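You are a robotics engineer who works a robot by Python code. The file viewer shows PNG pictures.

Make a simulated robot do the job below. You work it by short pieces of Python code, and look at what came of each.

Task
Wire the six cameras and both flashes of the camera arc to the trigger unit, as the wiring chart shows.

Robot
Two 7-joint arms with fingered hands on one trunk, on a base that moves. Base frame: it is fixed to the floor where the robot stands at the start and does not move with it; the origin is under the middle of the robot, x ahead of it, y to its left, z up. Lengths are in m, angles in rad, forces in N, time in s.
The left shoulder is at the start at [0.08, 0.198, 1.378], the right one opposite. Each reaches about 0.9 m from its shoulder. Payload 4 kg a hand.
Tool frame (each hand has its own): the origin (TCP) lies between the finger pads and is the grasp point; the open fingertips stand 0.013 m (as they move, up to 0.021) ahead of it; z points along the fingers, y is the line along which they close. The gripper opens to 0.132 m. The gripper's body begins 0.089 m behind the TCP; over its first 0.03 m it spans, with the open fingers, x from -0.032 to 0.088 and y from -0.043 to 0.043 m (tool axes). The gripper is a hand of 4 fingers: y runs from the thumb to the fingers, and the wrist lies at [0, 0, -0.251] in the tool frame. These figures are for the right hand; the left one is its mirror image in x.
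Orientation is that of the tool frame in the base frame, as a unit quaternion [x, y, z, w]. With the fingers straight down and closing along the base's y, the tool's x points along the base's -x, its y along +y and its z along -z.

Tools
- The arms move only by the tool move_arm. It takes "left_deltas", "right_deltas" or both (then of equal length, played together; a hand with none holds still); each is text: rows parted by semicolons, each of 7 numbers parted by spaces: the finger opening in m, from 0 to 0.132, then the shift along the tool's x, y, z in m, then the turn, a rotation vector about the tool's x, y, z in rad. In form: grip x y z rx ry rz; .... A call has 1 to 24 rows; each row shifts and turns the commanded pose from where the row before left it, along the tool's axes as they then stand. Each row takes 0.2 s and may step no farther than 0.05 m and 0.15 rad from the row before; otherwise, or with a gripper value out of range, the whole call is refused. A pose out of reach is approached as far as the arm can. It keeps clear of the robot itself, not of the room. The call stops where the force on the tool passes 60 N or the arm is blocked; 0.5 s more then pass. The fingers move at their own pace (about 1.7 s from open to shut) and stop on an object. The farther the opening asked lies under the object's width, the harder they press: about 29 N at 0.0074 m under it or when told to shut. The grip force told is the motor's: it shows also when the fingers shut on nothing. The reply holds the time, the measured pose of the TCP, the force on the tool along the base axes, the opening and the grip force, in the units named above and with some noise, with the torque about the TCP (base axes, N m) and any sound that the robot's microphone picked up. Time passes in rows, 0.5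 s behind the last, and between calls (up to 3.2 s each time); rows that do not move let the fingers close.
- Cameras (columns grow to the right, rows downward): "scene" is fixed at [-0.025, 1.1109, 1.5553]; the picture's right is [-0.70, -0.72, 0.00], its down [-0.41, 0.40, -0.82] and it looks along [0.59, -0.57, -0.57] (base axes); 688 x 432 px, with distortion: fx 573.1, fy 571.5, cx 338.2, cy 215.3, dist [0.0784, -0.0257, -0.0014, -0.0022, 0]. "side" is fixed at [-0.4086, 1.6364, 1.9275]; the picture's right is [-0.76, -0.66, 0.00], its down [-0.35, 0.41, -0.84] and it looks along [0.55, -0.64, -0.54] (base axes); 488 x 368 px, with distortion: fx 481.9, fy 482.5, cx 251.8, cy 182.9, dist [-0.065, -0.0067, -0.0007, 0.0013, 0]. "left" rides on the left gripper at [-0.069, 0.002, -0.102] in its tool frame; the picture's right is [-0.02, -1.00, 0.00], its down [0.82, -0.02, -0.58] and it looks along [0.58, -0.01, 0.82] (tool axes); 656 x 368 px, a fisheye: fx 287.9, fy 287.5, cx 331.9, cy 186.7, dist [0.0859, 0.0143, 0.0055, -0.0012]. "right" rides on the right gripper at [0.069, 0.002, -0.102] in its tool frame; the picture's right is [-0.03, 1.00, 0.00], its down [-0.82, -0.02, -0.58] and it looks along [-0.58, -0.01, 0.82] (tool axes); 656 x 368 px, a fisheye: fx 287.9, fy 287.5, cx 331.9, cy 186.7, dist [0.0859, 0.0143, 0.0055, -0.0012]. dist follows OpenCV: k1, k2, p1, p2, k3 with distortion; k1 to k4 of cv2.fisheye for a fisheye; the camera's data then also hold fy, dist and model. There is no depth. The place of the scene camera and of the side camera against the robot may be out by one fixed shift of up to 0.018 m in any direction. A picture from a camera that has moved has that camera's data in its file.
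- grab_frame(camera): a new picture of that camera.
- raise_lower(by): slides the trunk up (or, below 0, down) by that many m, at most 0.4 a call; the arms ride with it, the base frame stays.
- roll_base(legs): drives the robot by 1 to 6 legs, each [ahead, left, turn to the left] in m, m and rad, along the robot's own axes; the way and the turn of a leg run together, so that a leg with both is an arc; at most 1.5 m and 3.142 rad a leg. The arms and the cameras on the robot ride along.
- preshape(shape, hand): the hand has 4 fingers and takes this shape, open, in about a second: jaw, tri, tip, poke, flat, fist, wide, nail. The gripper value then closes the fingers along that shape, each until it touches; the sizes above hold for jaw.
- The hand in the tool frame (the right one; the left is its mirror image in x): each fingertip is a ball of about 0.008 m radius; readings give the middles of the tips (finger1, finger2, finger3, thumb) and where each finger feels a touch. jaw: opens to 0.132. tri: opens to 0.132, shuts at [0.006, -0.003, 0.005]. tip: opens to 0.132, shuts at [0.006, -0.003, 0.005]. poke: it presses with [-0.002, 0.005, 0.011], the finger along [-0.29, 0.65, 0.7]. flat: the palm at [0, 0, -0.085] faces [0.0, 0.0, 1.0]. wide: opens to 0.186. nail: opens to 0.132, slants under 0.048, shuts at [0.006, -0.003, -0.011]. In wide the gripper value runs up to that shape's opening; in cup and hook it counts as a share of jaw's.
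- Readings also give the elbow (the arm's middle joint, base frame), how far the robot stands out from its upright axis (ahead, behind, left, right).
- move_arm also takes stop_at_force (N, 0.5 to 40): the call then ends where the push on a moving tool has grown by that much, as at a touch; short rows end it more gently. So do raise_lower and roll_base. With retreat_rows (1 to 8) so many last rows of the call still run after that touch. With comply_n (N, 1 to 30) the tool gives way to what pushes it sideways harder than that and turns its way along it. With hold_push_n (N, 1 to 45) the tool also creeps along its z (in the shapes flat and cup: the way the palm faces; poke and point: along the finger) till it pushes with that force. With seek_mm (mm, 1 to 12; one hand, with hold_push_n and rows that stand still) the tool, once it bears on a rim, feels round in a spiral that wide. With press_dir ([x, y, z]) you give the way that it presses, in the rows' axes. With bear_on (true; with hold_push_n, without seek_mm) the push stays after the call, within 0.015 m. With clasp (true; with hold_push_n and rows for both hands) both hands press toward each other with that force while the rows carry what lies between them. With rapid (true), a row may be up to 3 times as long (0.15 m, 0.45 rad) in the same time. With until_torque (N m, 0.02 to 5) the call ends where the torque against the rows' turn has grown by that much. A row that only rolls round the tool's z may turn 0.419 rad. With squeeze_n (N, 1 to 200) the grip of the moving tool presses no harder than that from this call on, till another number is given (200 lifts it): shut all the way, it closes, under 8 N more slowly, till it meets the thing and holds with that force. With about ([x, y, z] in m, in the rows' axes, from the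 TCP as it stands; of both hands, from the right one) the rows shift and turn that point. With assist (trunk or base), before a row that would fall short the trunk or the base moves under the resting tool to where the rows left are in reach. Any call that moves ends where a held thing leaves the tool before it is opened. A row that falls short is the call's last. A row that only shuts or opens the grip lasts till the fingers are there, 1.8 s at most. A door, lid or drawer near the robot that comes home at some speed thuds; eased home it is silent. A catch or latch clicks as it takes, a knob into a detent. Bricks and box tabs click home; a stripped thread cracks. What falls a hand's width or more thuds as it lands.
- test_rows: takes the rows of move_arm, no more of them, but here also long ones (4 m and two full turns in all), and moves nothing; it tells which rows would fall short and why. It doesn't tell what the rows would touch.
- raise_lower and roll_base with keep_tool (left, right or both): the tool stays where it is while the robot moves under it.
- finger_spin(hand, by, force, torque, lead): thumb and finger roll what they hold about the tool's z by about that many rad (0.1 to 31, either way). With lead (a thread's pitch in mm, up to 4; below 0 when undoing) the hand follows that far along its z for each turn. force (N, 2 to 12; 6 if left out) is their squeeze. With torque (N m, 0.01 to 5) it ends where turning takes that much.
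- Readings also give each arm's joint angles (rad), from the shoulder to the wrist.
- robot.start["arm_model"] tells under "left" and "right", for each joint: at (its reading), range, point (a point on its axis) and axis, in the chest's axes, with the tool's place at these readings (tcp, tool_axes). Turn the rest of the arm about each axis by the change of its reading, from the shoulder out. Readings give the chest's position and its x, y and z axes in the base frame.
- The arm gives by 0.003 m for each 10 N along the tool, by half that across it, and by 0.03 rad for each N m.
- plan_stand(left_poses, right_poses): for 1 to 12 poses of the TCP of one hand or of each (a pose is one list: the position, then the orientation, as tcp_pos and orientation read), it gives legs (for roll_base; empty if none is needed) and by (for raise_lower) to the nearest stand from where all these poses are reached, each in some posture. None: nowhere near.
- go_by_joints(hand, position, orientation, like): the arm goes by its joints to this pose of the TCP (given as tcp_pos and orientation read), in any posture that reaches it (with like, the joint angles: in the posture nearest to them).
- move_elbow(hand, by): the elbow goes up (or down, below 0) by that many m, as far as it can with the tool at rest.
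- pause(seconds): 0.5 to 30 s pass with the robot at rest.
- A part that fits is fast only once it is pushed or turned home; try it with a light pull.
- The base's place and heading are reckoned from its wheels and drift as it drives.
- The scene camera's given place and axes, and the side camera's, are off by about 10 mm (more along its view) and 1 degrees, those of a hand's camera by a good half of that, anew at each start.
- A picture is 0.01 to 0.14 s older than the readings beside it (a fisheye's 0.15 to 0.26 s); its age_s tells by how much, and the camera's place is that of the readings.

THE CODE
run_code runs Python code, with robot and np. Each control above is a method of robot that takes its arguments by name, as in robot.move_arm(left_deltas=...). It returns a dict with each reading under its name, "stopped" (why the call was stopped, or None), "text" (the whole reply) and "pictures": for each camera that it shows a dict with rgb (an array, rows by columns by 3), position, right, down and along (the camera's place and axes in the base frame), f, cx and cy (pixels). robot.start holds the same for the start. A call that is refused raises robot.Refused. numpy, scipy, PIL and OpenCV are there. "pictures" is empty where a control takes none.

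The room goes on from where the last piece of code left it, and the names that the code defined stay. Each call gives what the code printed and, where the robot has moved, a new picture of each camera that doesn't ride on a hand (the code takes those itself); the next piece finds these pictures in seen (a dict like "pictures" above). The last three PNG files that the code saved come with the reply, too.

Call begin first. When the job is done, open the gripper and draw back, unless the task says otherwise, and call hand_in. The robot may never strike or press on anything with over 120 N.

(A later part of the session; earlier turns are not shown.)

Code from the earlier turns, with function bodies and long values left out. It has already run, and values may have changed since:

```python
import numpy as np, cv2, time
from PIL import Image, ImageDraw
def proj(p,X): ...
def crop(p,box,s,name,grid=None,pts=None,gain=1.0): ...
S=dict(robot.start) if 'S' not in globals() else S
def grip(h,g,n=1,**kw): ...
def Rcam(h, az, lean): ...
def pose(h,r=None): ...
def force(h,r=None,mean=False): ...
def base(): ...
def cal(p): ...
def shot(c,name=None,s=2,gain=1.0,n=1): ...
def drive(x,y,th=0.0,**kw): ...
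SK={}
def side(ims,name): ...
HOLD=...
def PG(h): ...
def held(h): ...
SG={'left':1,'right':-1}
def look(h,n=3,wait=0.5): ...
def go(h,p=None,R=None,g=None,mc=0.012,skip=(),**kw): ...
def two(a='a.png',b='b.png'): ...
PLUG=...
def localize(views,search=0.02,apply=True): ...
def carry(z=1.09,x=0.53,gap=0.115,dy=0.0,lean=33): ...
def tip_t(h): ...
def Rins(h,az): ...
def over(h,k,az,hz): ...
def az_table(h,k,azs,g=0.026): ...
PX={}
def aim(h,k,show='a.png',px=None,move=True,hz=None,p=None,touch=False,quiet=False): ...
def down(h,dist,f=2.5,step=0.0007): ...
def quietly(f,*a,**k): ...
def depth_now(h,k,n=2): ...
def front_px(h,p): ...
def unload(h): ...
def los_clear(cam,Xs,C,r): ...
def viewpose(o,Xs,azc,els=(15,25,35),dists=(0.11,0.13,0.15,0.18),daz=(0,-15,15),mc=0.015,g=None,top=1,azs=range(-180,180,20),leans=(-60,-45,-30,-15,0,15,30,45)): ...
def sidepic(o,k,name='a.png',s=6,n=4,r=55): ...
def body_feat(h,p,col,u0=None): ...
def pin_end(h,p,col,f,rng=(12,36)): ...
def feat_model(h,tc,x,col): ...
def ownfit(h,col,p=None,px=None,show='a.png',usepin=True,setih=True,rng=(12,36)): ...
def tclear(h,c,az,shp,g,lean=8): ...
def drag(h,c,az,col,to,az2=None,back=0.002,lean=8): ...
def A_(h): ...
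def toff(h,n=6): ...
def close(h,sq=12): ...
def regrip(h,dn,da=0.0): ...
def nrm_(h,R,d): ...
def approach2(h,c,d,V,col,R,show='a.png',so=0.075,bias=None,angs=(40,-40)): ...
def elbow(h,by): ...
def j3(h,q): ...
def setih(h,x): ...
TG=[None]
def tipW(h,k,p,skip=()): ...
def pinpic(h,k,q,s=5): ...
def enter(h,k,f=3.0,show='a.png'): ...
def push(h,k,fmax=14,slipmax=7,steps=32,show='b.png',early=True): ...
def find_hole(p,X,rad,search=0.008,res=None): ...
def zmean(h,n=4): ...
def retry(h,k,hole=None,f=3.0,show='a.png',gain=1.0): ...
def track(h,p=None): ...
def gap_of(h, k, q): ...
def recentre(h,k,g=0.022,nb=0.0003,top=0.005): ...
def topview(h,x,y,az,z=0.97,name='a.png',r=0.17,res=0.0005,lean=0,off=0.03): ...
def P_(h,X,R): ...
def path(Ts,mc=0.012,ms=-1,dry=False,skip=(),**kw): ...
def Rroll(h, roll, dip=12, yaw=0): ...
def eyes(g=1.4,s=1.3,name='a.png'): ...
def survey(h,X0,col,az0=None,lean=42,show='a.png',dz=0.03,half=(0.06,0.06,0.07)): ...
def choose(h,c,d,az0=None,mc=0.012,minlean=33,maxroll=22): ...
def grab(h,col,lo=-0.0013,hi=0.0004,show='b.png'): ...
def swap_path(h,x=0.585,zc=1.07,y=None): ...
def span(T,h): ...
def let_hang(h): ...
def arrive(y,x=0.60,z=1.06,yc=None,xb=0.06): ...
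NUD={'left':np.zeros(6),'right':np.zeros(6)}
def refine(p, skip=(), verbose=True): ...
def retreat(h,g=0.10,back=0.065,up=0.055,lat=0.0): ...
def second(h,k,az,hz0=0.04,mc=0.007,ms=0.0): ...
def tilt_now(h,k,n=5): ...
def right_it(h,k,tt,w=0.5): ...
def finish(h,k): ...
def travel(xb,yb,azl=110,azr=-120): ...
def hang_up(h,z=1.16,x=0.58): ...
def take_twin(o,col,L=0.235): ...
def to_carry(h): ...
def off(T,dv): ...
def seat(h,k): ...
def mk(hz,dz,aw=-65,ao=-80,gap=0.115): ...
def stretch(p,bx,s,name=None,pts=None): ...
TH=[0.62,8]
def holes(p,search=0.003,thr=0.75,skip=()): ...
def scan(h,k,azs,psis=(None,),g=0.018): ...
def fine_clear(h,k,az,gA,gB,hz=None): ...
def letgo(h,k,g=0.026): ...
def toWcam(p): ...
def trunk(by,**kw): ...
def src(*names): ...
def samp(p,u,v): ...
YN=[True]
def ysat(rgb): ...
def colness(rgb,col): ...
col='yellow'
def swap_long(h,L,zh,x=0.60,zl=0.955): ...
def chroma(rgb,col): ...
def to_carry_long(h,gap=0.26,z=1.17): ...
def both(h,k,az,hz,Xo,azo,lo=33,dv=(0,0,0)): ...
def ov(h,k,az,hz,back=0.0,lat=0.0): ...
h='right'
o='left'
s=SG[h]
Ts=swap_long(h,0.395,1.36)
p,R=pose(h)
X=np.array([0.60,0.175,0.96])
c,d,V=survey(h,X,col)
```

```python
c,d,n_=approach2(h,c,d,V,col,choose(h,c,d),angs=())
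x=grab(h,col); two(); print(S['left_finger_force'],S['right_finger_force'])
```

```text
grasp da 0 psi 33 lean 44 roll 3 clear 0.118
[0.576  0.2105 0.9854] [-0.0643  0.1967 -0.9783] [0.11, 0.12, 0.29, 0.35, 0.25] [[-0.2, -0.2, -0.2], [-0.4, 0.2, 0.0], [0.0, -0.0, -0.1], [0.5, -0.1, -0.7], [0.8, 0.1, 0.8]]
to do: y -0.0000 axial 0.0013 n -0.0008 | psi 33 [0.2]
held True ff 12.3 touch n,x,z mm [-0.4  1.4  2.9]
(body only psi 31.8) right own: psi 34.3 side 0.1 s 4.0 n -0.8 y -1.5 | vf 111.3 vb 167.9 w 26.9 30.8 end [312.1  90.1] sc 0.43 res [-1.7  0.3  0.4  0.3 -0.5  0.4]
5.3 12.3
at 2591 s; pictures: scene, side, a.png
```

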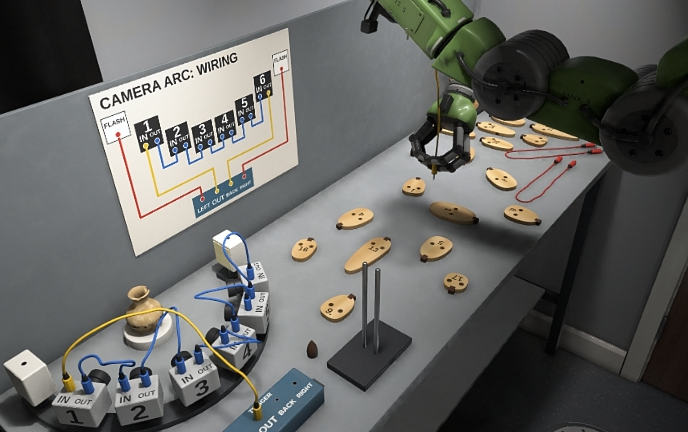

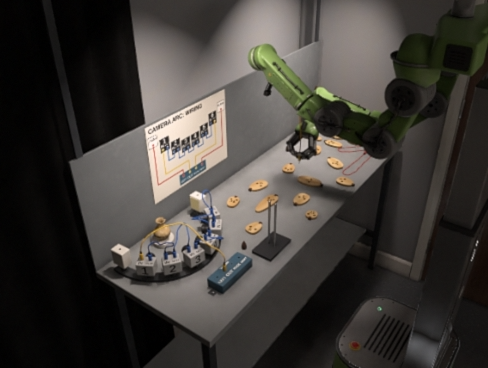

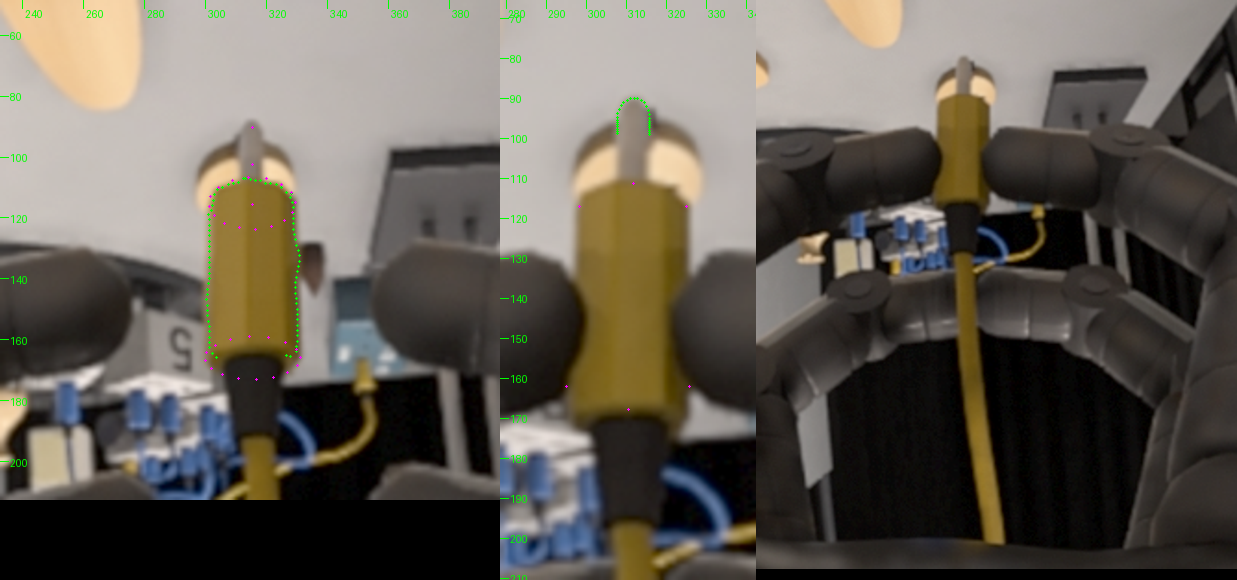

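```python
yb=base()[1]
Ts=[{'right':P_('right',[0.59,yb-0.05,1.09],Rcam('right',-95,38)),'left':P_('left',[0.62,yb+0.05,1.24],Rcam('left',93,45))},
    {'right':P_('right',[0.60,yb-0.10,1.17],Rcam('right',-95,35)),'left':P_('left',[0.60,yb+0.10,1.19],Rcam('left',95,35))}]
path(Ts,ms=-0.02); a,b=eyes(); print(S['left_finger_force'],S['right_finger_force'])
```

```text
path ok ff 5.1 12.3 True True
5.8 12.0
at 2596 s; pictures: scene, side, a.png
```

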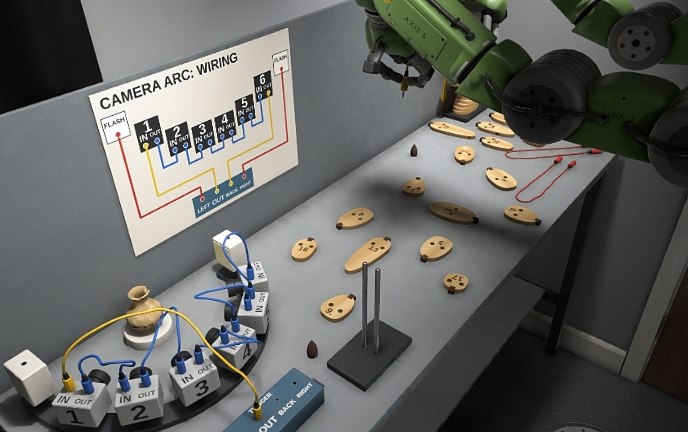

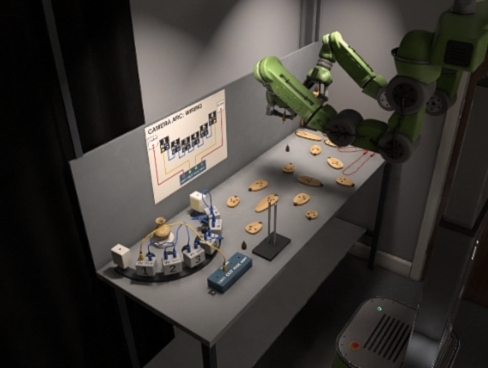

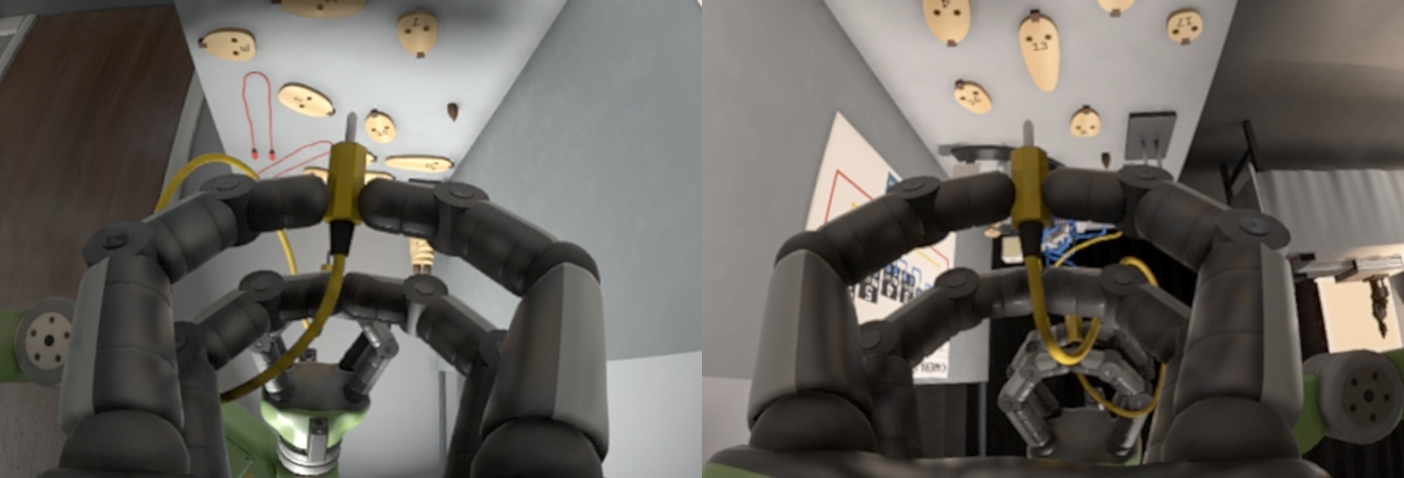

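```python
path([{'right':P_('right',[0.64,yb-0.12,1.21],Rcam('right',-95,35)),'left':P_('left',[0.58,yb+0.13,1.13],Rcam('left',95,28))}],ms=0.0,ds=0.008)
a,b=eyes(name='b.png'); grip('left',0.0,n=4,squeeze_n=12); print(S['left_finger_force'],S['right_finger_force'],toff('left',3))
ims=[ownfit(hh,col,show=None)[1] for hh in HOLD if hh=='left'] if False else None
HOLD['right']='nail'; ims=[ownfit(hh,col,show=None)[1] for hh in HOLD]; side(ims,'a.png')
```

```text
path ok ff 5.7 12.3 True True
5.2 11.7 (np.float64(-0.00016000759012697999), np.float64(0.0002666666666666685), np.float64(0.0006666666666666678))
(body only psi 37.7) left own: psi 33.7 side -2.9 s 6.1 n -0.7 y -0.3 | vf 109.2 vb 168.1 w 26.4 26.5 end [329.7  91.3] sc 0.39 res [ 2.8 -0.3 -0.4 -0.1  0.1  0. ]
(body only psi 32.1) right own: psi 33.3 side -1.6 s 3.4 n -0.7 y -1.3 | vf 112.2 vb 169.0 w 26.1 29.4 end [310.4  92. ] sc 0.48 res [-0.8  0.2  0.2  0.4 -0.7  0.4]
at 2603 s; pictures: scene, side, b.png, a.png
```

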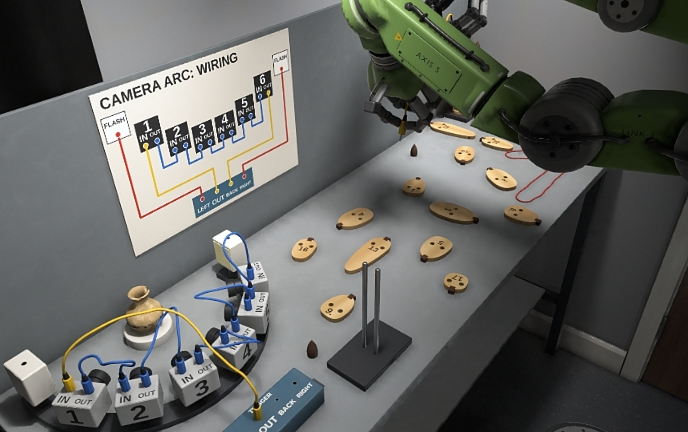

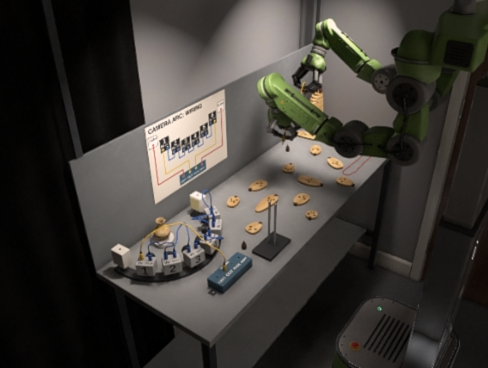

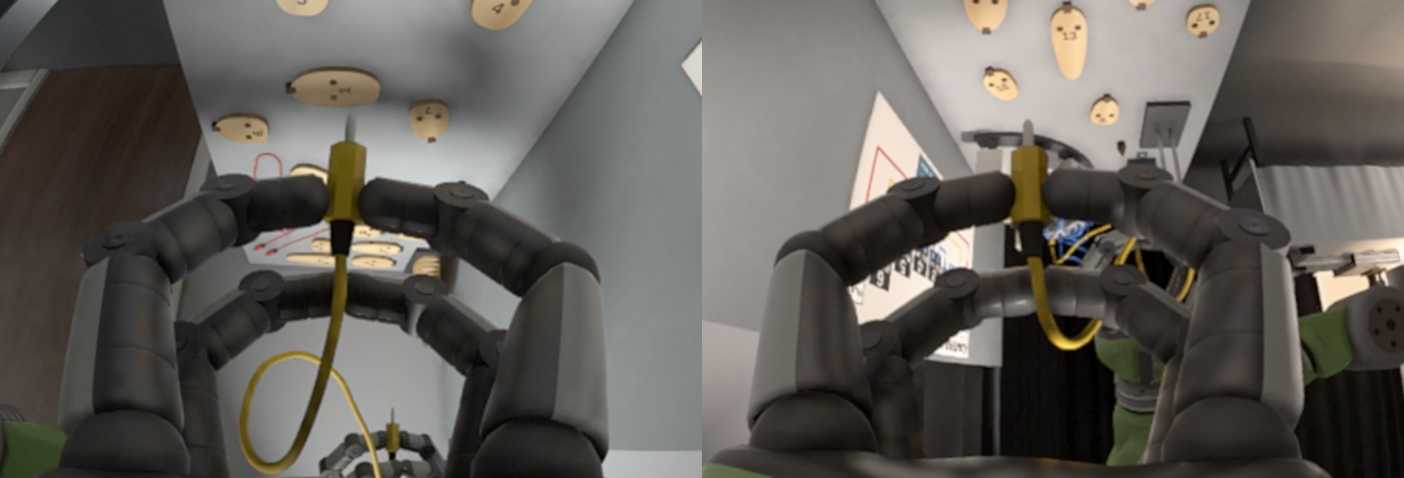

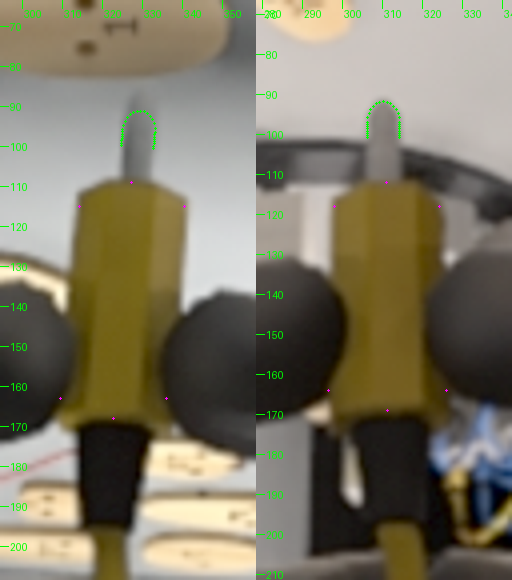

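```python
path([carry(z=1.19,x=0.56,gap=0.27)],ms=0.0)
drive(0.06,0.69); NUD['left'][:]=0; NUD['right'][:]=0; TG[0]=None; YN[0]=False
path([{'left':P_('left',[0.62,0.82,1.14],Rcam('left',100,24)),'right':P_('right',[0.62,0.55,1.12],Rcam('right',-100,24))}],ms=0.0)
a=look('left'); b=shot('right',n=3); localize([a,b])
side([crop(q,(60,0,600,368),1.3,None,gain=1.3,pts=proj(cal(q),np.array([SK[k] for k in SK if k not in PLUG]))) for q in (a,b)],'a.png')
print(S['left_finger_force'],S['right_finger_force'])
h='right'; o='left'; k='6O'; az_table(h,k,(-160,-170,-180,-190))
for az in (-170,-180,-190): print(az,fine_clear(h,k,az,0.012,0.0),fine_clear(h,k,az,0.026,0.026))
```

```text
path ok ff 5.8 12.3 True True
base [ 0.0634  0.683  -0.0047] None
path ok ff 5.3 11.9 True True
coarse shift [ 0.0005  0.001  -0.    ] score 3.18
holes 3 rms mm 0.38 base [ 0.0638  0.6836 -0.0066]
5.6 12.2
az -160 clear 0.0020 p6I | top 0.0059 cam6 | sight 0.014 | ik 0.0001 q5-7 [ 0.49 -1.18 -1.51]
az -170 clear 0.0058 p6I | top 0.0058 cam6 | sight 0.010 | ik 0.0000 q5-7 [ 0.35 -1.16 -1.26]
az -180 clear 0.0095 p6I | top 0.0058 cam6 | sight 0.006 | ik 0.0000 q5-7 [ 0.2  -1.16 -1.  ]
az -190 clear 0.0130 p6I | top 0.0058 cam6 | sight 0.001 | ik 0.0001 q5-7 [ 0.08 -1.19 -0.73]
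-170 4.7p6I 6.3p6I
-180 8.3p6I 10.0p6I
-190 11.4p6I 13.5p6I
at 2611 s; pictures: scene, side, a.png
```

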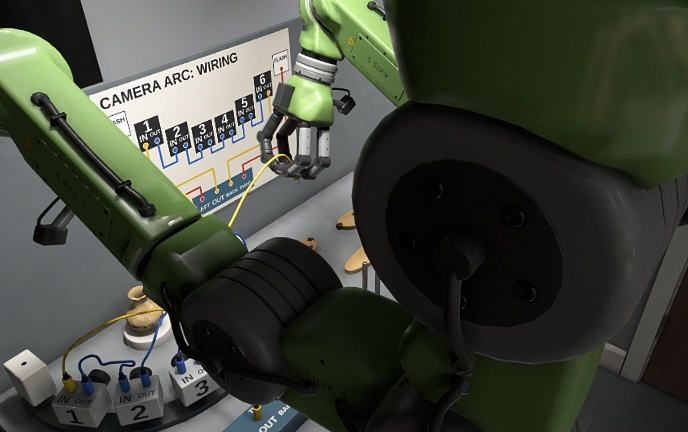

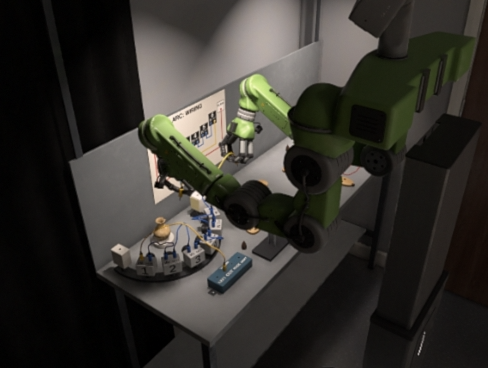

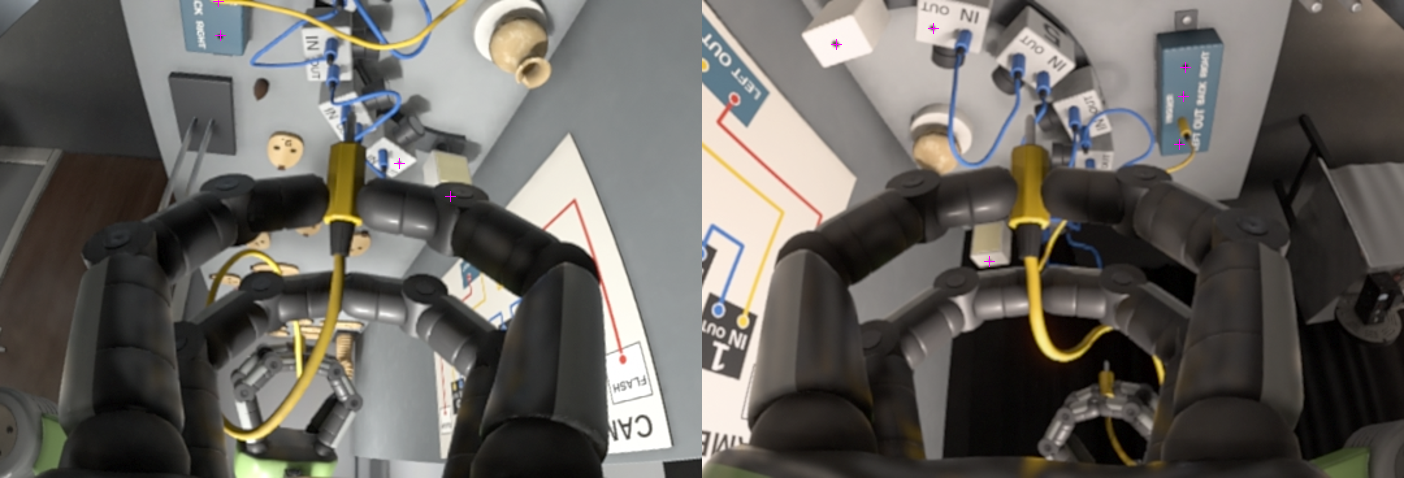

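```python
az=-180
Ts=[{'right':P_('right',[0.68,0.54,1.08],Rcam('right',-140,30)),'left':P_('left',[0.67,0.79,1.15],Rcam('left',85,30))},
    both(h,k,az,0.10,[0.72,0.78,1.15],75,dv=(0,-0.05,0))]
path(Ts,dry=True); path(Ts,ms=0.0); p=look(h,n=4); x,im=ownfit(h,col,p=p,show=None)
T1=both(h,k,az,0.022,[0.72,0.755,1.12],75,dv=(0,-0.07,0)); T2=both(h,k,az,0.018,[0.72,0.79,1.12],75)
path([T1,T2],dry=True); path([T1],ms=0.0,mc=0.007); a,b=eyes()
```

```text
0 [0.1355, 'panel', 0.0, 0.0903] {'right': array([ 0.02,  0.03,  0.95,  1.03,  0.97, -1.95, -1.58]), 'left': array([ 0.03,  0.4 ,  0.98,  0.59,  1.62, -2.59, -1.98])}
1 [0.0824, 'panel', 0.0, 0.0565] {'right': array([-0.11,  0.07,  0.8 ,  1.  ,  0.41, -1.52, -1.01]), 'left': array([ 0.03,  0.85,  0.52,  0.44,  1.57, -2.49, -2.27])}
path ok ff 5.5 11.8 True True
(body only psi 37.5) right own: psi 38.3 side 0.2 s 3.0 n -0.7 y -1.2 | vf 111.6 vb 171.3 w 27.2 27.1 end [312.9  88.7] sc 0.19 res [-0.4  0.1  0.1 -0.5  0.9 -0.3]
0 [0.0343, 'r6I', 0.0001, 0.0352] {'right': array([-0.09,  0.03,  0.65,  1.  ,  0.26, -1.19, -1.15]), 'left': array([-0.02,  0.83,  0.46,  0.5 ,  1.5 , -2.4 , -2.31])}
1 [0.0117, 'r6I', 0.0001, 0.0412] {'right': array([-0.24,  0.08,  0.62,  0.95,  0.15, -1.18, -0.97]), 'left': array([ 0.04,  0.83,  0.47,  0.48,  1.53, -2.45, -2.33])}
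path ok ff 5.4 12.5 True True
at 2619 s; pictures: scene, side, a.png
```

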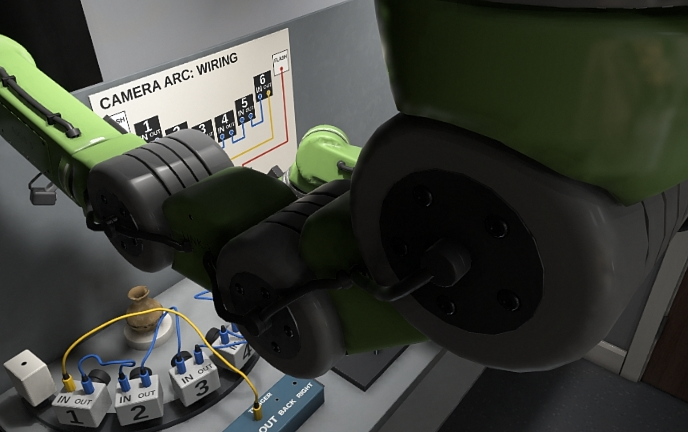

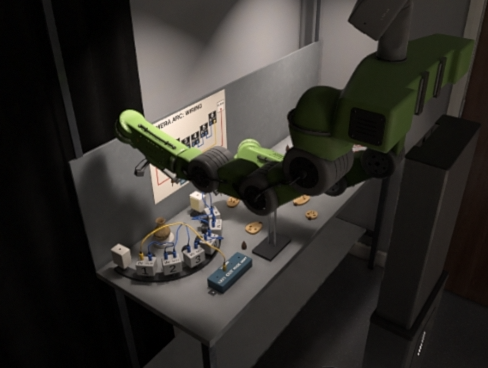

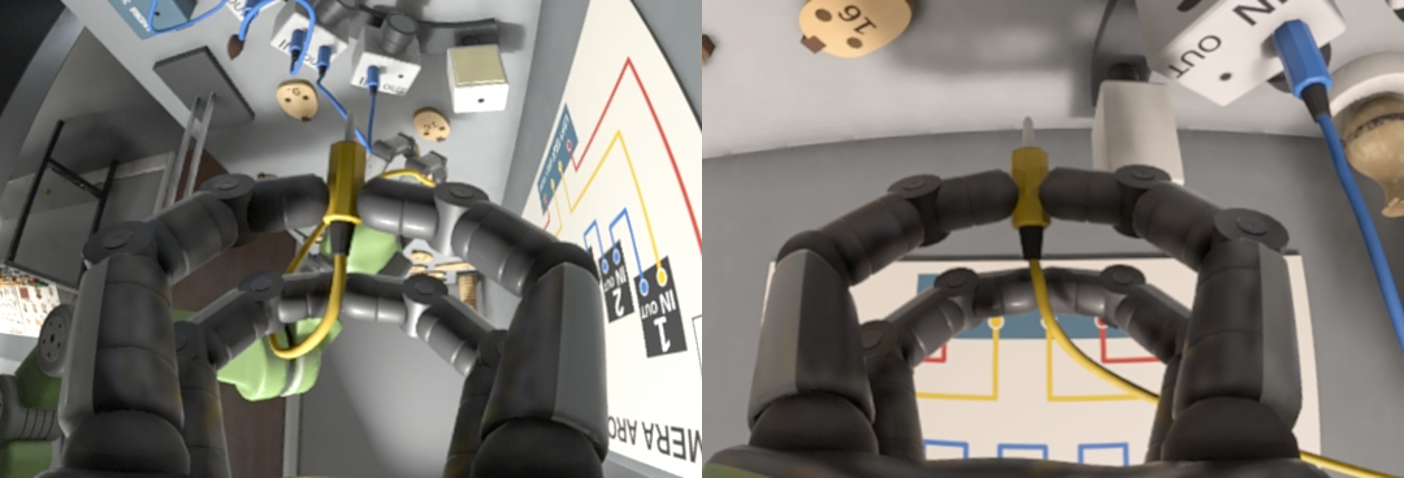

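```python
x,im=ownfit(h,col,p=b,show=None)
path([both(h,k,az,0.016,[0.72,0.77,1.12],75,dv=(0.006,-0.03,0)),both(h,k,az,0.016,[0.72,0.79,1.12],75)],ms=0.0,mc=0.007,stop_at_force=3); TG[0]=k
p=look(h,n=4); x,im=ownfit(h,col,p=p,show=None); q,H=refine(p)
side([im,crop(p,(60,0,600,368),1.4,None,gain=1.4,pts=proj(q,SK[k][None]))],'a.png'); print(force(h),tipW(h,k,p)[0]); crop(shot(o,n=2),(160,0,500,260),2.5,'b.png',gain=1.3)
```

```text
(body only psi 36.8) right own: psi 39.1 side -2.0 s 2.5 n -0.8 y -1.0 | vf 113.4 vb 172.9 w 26.8 28.2 end [310.2  89.4] sc 0.39 res [-1.1  0.3  0.3  0.2 -0.3  0.2]
path ok ff 5.9 12.0 True True
(body only psi 36.7) right own: psi 39.5 side -2.4 s 2.6 n -0.8 y -0.9 | vf 113.3 vb 172.8 w 26.9 27.3 end [309.9  89. ] sc 0.30 res [-1.4  0.3  0.3  0.4 -0.7  0.4]
right sees ['6O'] err [0.02] nudge [-0.6  0.9 -1.   0.7  1.4  0.7]
[-0.0254 -0.2989  0.6   ] [-0.0021 -0.0012  0.0145]
at 2623 s; pictures: scene, side, a.png, b.png
```

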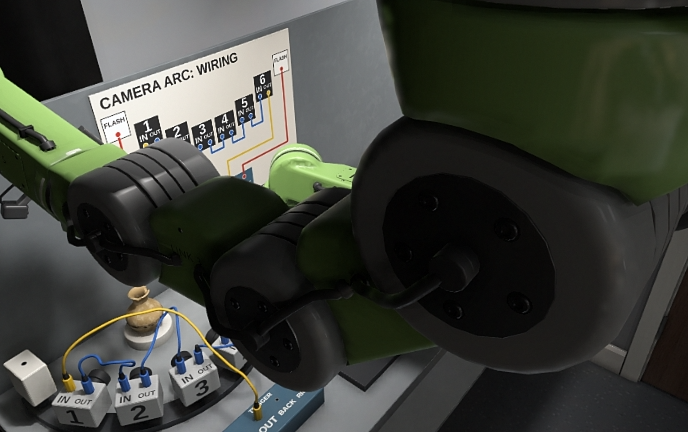

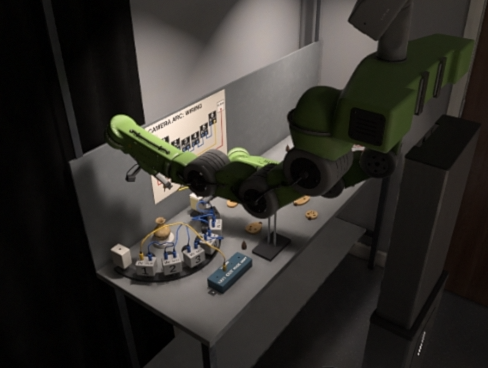

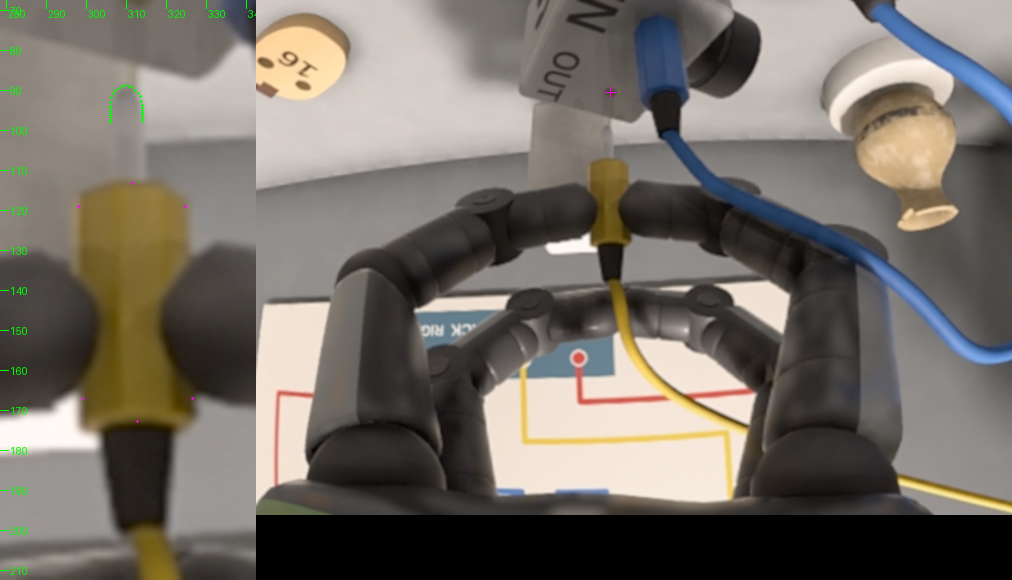

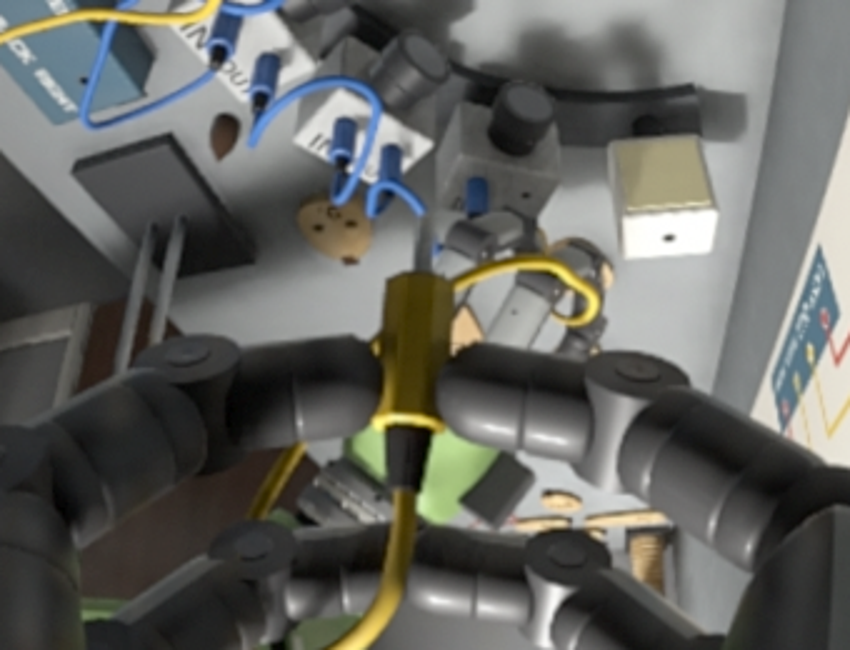

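```python
x,im=ownfit(h,col,p=p,show=None,usepin=False)
path([{h:over(h,k,az,0.009)}],ms=0.0,mc=0.005,ds=0.004,stop_at_force=3)
p=look(h,n=6); x,im=ownfit(h,col,p=p,show=None,setih=False); print(PX[h]); side([im,stretch(p,(280,60,345,130),8,pts=[PX[h]])],'a.png')
```

```text
(body only psi 36.7) right own: psi 36.7 side -1.9 s 2.2 n -0.6 y -0.9 | vf 113.3 vb 172.8 w 26.9 27.3 end [309.9  89. ] sc 0.30 res [-0.   0.   0.   0.   0.1 -0. ]
path ok ff 5.4 12.1 True True
(body only psi 36.4) right own: psi 33.0 side -3.1 s 1.7 n -0.4 y -0.9 | vf 113.6 vb 172.9 w 27.1 27.1 end [309.7  95.1] sc 0.30 res [ 2.1 -0.3 -0.4  0.7 -1.2  0.4]
[310.98    91.4629]
at 2625 s; pictures: scene, side, a.png
```

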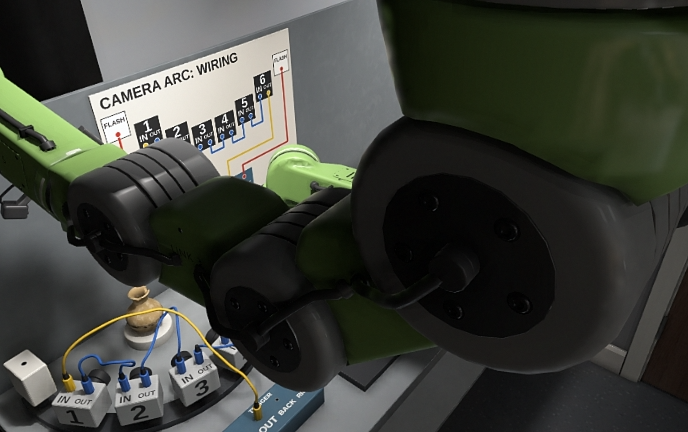

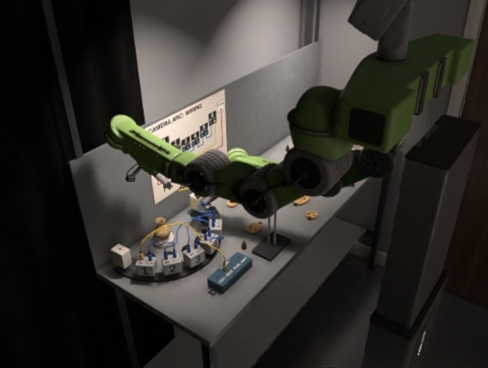

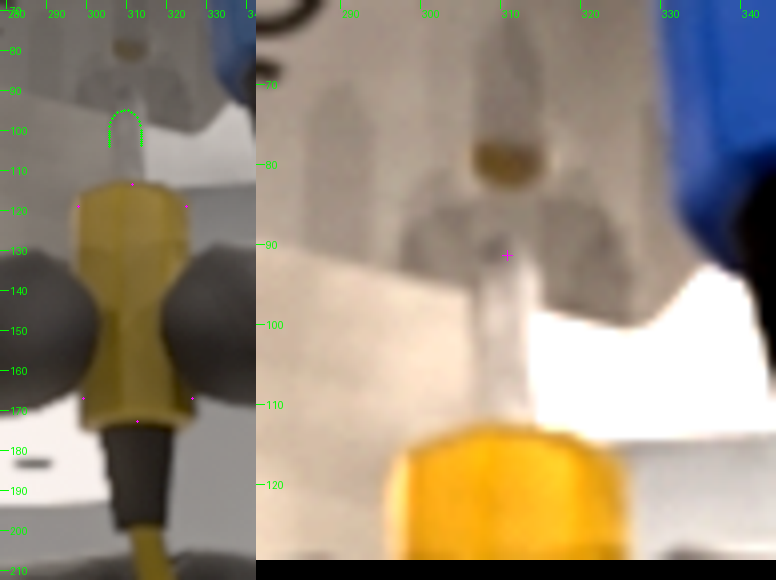

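```python
PX[h]=np.array([310.4,90.8]); TH[0]=0.5; TH[1]=4; e=enter(h,k)
```

```text
tip [-1.76 -0.33  7.89] True 2
tip [ 0.4  -0.31  4.58] True 2
tip [ 0.37 -0.29  4.59] True 2
tip [ 0.44 -0.31  4.53] True 2
tip [ 0.27 -0.11  4.59] True 2
down: stopped in row 11 (r F [-0.4 -0.4  0.5] ff 12.0 True
now tip [-0.38  0.3  -0.97] pinch [-1.   1.3 27.5]
at 2634 s; pictures: scene, side, a.png
```

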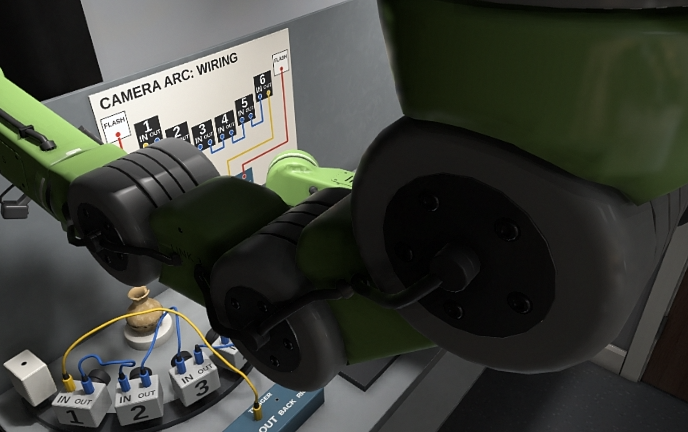

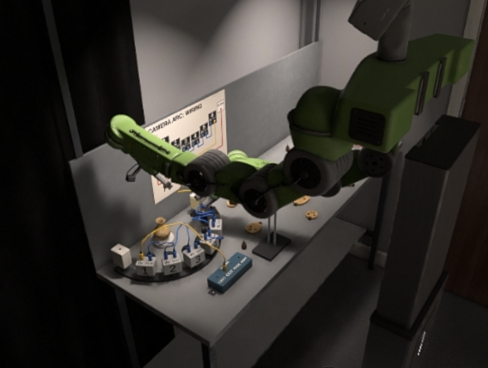

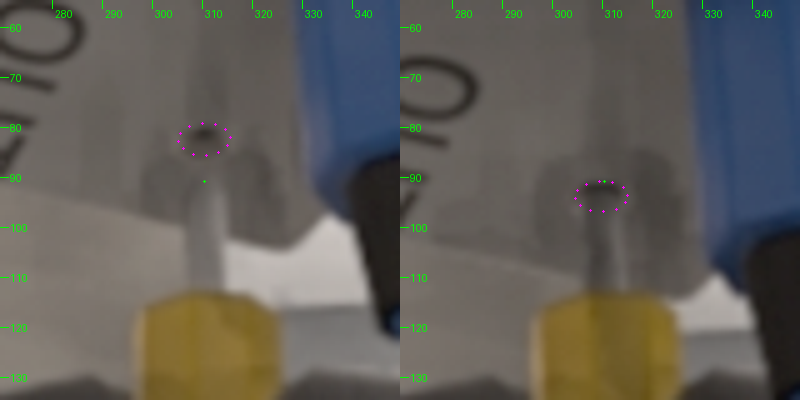

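```python
A0=zmean(h,2); down(h,0.004,f=3.5); e,q,H,pn=tipW(h,k,shot(h,n=4),skip=(k,)); print((e*1000).round(2),((zmean(h,2)-A0)*1000).round(2)); pinpic(h,k,q).save('a.png')
```

```text
down: stopped in row 6 (ri F [-0.5 -0.4  0.3] ff 12.3 True
[-0.17  0.35 -0.98] [ 0.25 -0.02  0.  ]
at 2638 s; pictures: scene, side, a.png
```

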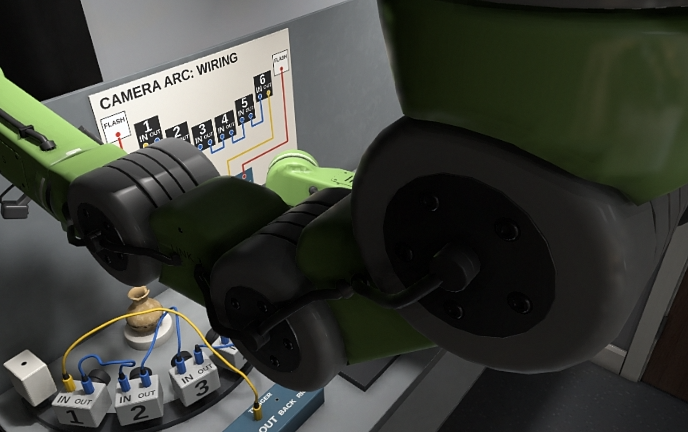

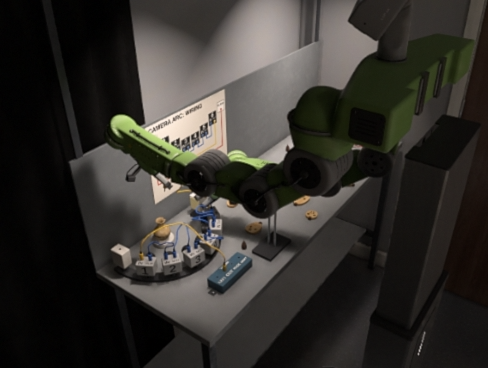

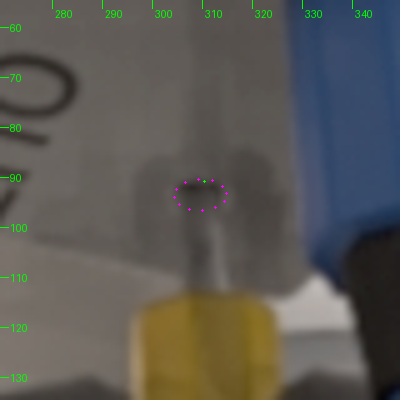

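```python
p=look(h,n=6); stretch(p,(285,70,335,125),9,'b.png')
x,im=ownfit(h,col,p=p,px=(310.0,94.8),show=None)
dz=retry(h,k,hole=(309.8,93.2))
```

```text
(body only psi 39.1) right own: psi 33.9 side -3.2 s 1.5 n -0.4 y -0.8 | vf 113.2 vb 173.7 w 27.5 28.0 end [310.   94.8] sc 0.36 res [ 3.1 -0.3 -0.4 -0.   0.2 -0.1]
hole px [309.8  93.2] move [-1.28  0.02  0.  ]
down: stopped in row 8 (ri F [-0.1  0.5  0.6] ff 11.6 True
moved [-0.31 -0.08 -0.9 ] now tip [-1.16 -0.11  0.22] pinch [-3.1  1.1 27.6]
at 2647 s; pictures: scene, side, b.png, a.png
```

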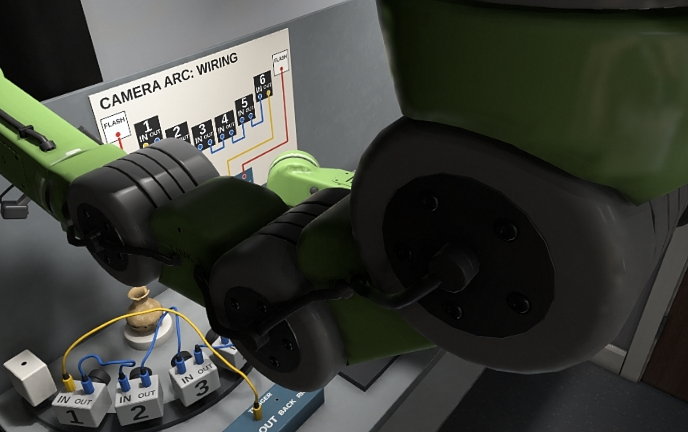

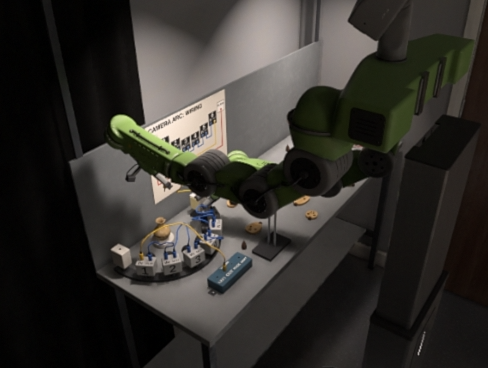

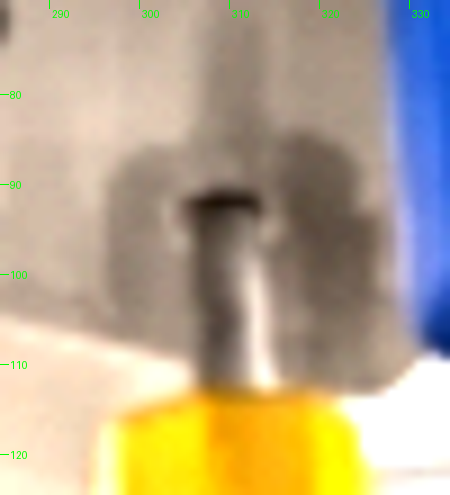

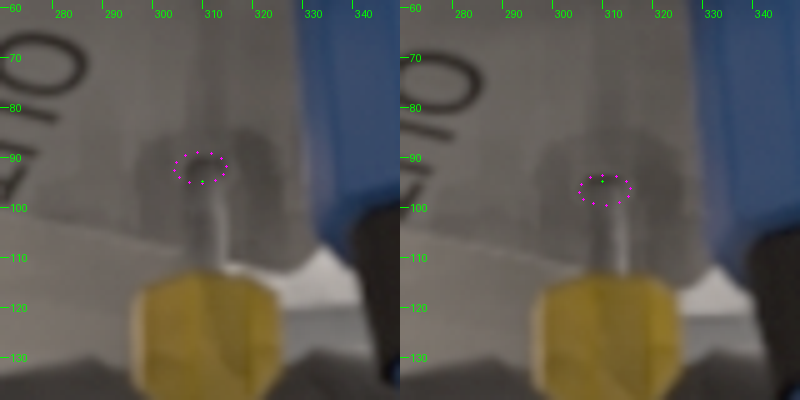

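```python
x,im=ownfit(h,col,px=(310.2,91.5),show=None)
snap,why,F=push(h,k,fmax=5.5,slipmax=3,steps=6,early=False)
p=look(h,n=6); e,q,H,pn=tipW(h,k,p,skip=(k,)); print((e*1000).round(2),gap_of(h,k,q)[0]); side([stretch(p,(285,70,335,125),9),Image.open('b.png')],'b.png')
```

```text
(body only psi 36.3) right own: psi 36.8 side -2.6 s 2.2 n -0.6 y -0.9 | vf 113.7 vb 173.0 w 27.3 28.0 end [310.2  91.5] sc 0.31 res [-0.3  0.1  0.1  0.   0.   0. ]
push 1.9/0.1/-0.7 3.6/0.2/-1.0 5.0/0.7/-1.3 5.0/0.9/-1.5 6.2/1.5/-2.1 | force snap False F [0.2 0.4 6.2] ff 12.3 [[0.0178, 0.004, -0.0069], None, None, [0.0164, -0.0077, -0.0066]]
[-1.59  0.5  -2.21] 0.011442473726424044
at 2652 s; pictures: scene, side, b.png
```

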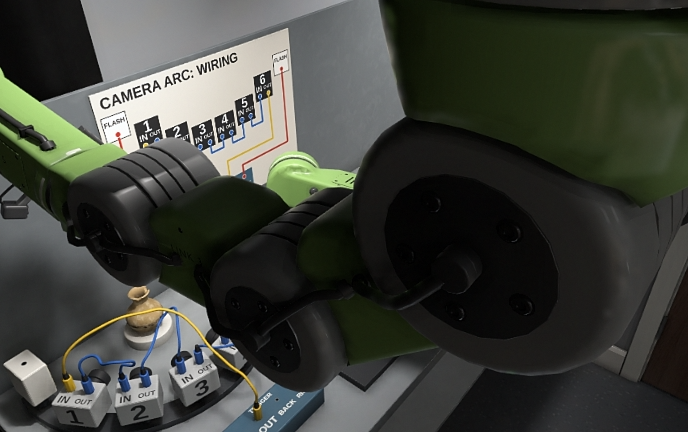

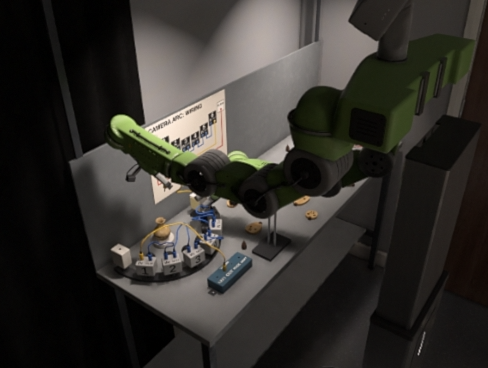

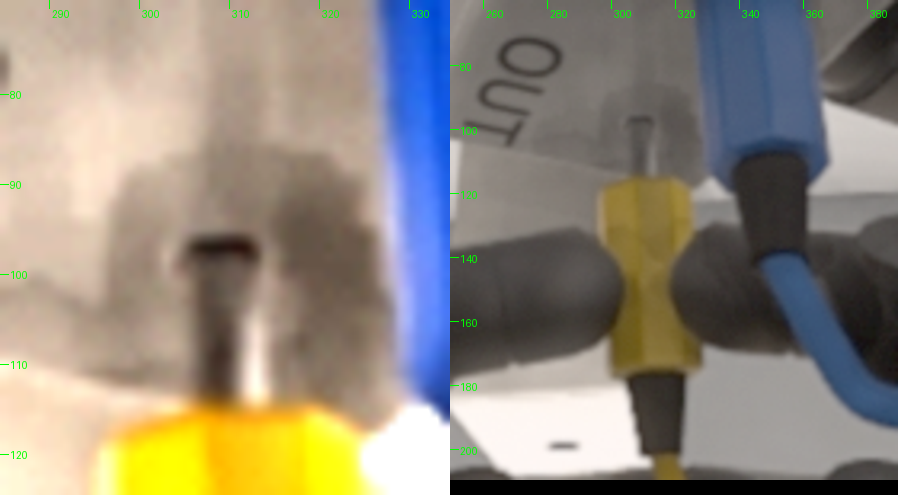

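```python
unload(h); x,im,tt=tilt_now(h,k); im.save('a.png'); print(tt[2],tt[3])
```

```text
(body only psi 43.6) right own: psi 43.6 side -2.6 s 3.1 n -4.1 y -1.1 | vf 114.5 vb 174.6 w 27.6 27.8 end [309.6  93.3] sc 0.29 res [-0.   0.  -0.   0.   0.1 -0. ]
touch n -2.6 | pin toward camera / lateral, deg: by body 6.5 0.4, by place 3.8 0.5 F [-1.2  0.8  0.2] ['FR']
[-0.114  -0.0066 -0.9935] [-0.0661 -0.0087 -0.9978]
at 2657 s; pictures: scene, side, a.png
```

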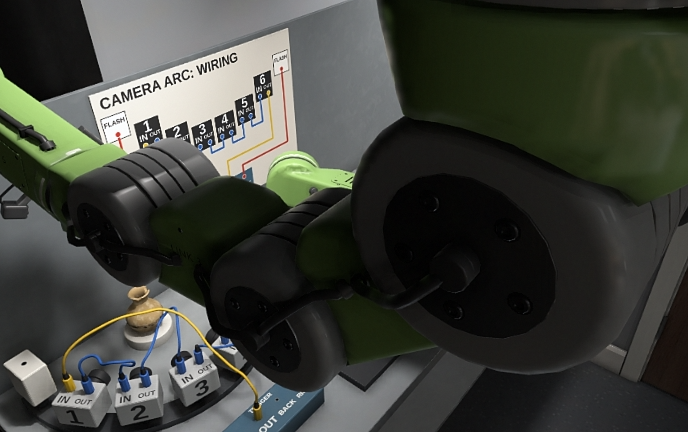

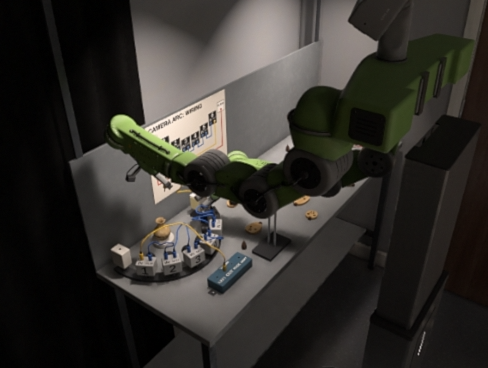

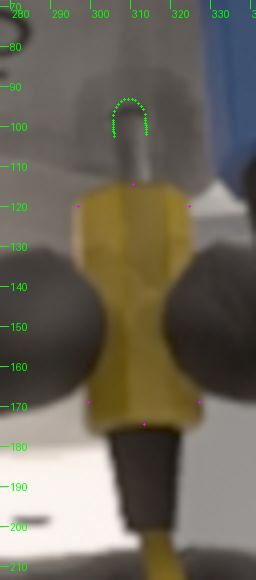

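```python
right_it(h,k,tt); x,im,tt=tilt_now(h,k)
snap,why,F=push(h,k,fmax=5.5,slipmax=3,steps=8,early=False)
p=look(h,n=6); e,q,H,pn=tipW(h,k,p,skip=(k,)); print((e*1000).round(2),gap_of(h,k,q)[0],toff(h,2))
```

```text
swing 5.2 (np.float64(0.00475968359576048), 'p6I', np.float64(5.976551597881711e-06))
(body only psi 43.8) right own: psi 43.8 side -3.1 s 3.8 n -5.7 y -0.9 | vf 114.7 vb 173.8 w 27.7 28.3 end [308.6  93.8] sc 0.30 res [-0.   0.  -0.   0.   0.1 -0. ]
touch n -3.6 | pin toward camera / lateral, deg: by body 1.7 0.8, by place 0.6 0.5 F [0.5 0.2 2.5] ['FR']
push 3.5/-0.0/-1.4 3.5/0.3/-0.9 2.9/0.8/-3.9 3.2/0.8/-3.7 3.7/1.0/-3.7 5.2/1.1/-4.1 6.7/1.4/-4.5 | force snap False F [-0.1 -0.5  6.6] ff 11.7 [[0.0171, 0.0034, -0.006], None, None, [0.0185, -0.007, -0.0055]]
[-4.7   0.83 -5.5 ] 0.005659524064638791 (np.float64(-0.0029489571639329136), np.float64(7.500000000000215e-05), np.float64(0.004475))
at 2668 s; pictures: scene, side, b.png
```

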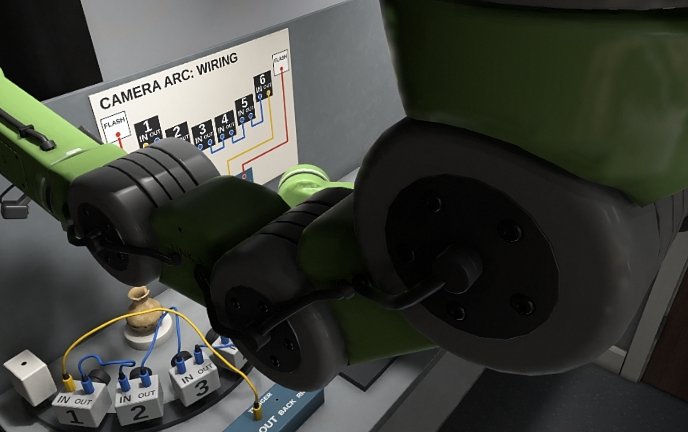

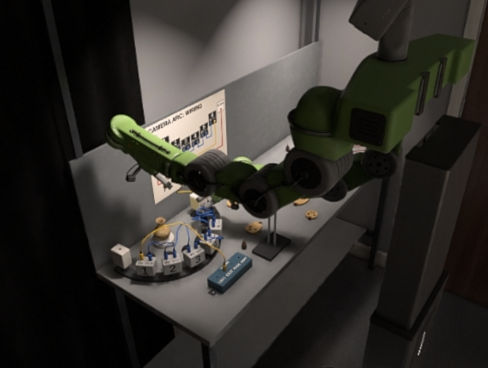

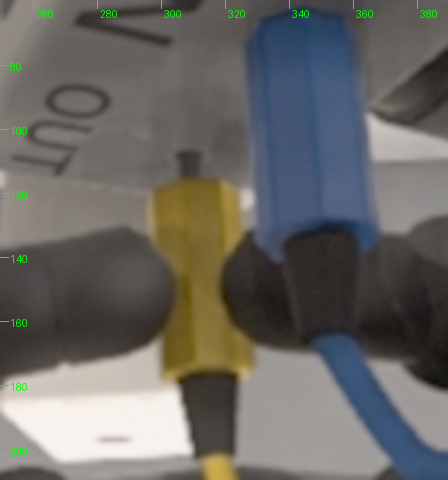

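```python
ok=finish(h,k); print(ok)
```

```text
gap 5.4 to do n -6.2 lat 1.7 z 2.8 ['FR']
gap 5.4 to do n 0.2 lat 0.7 z -0.0 ['FR']
held True ff 11.9 touch n,x,z mm [ 1.5  1.  -1.1]
['heard: snap']
push 0.4/-0.0/-8.8 1.4/0.6/-8.9 3.9/1.3/-9.1 4.6/1.5/-9.3 4.8/1.7/-9.2 6.4/2.0/-9.0 7.0/2.3/-10.1 7.5/2.4/-10.3 8.8/3.1/-11.1 9.2/3.5/-9.6 9.9/3.8/-9.7 10.8/4.3/-11.9 10.9/4.6/-12.3 11.0/5.5/-11.4 10.1/6.1/-15.3* 8.6/6.1/-15.2 10.6/6.6/-15.2 11.0/7.6/-15.7 10.7/9.4/-15.7 | slip snap True F [ 1.8 -0.6 10.7] ff 12.1 [[0.0194, 0.0047, -0.0145], None, None, [0.0195, -0.0059, -0.0143]]
True
at 2699 s; pictures: scene, side, b.png
```

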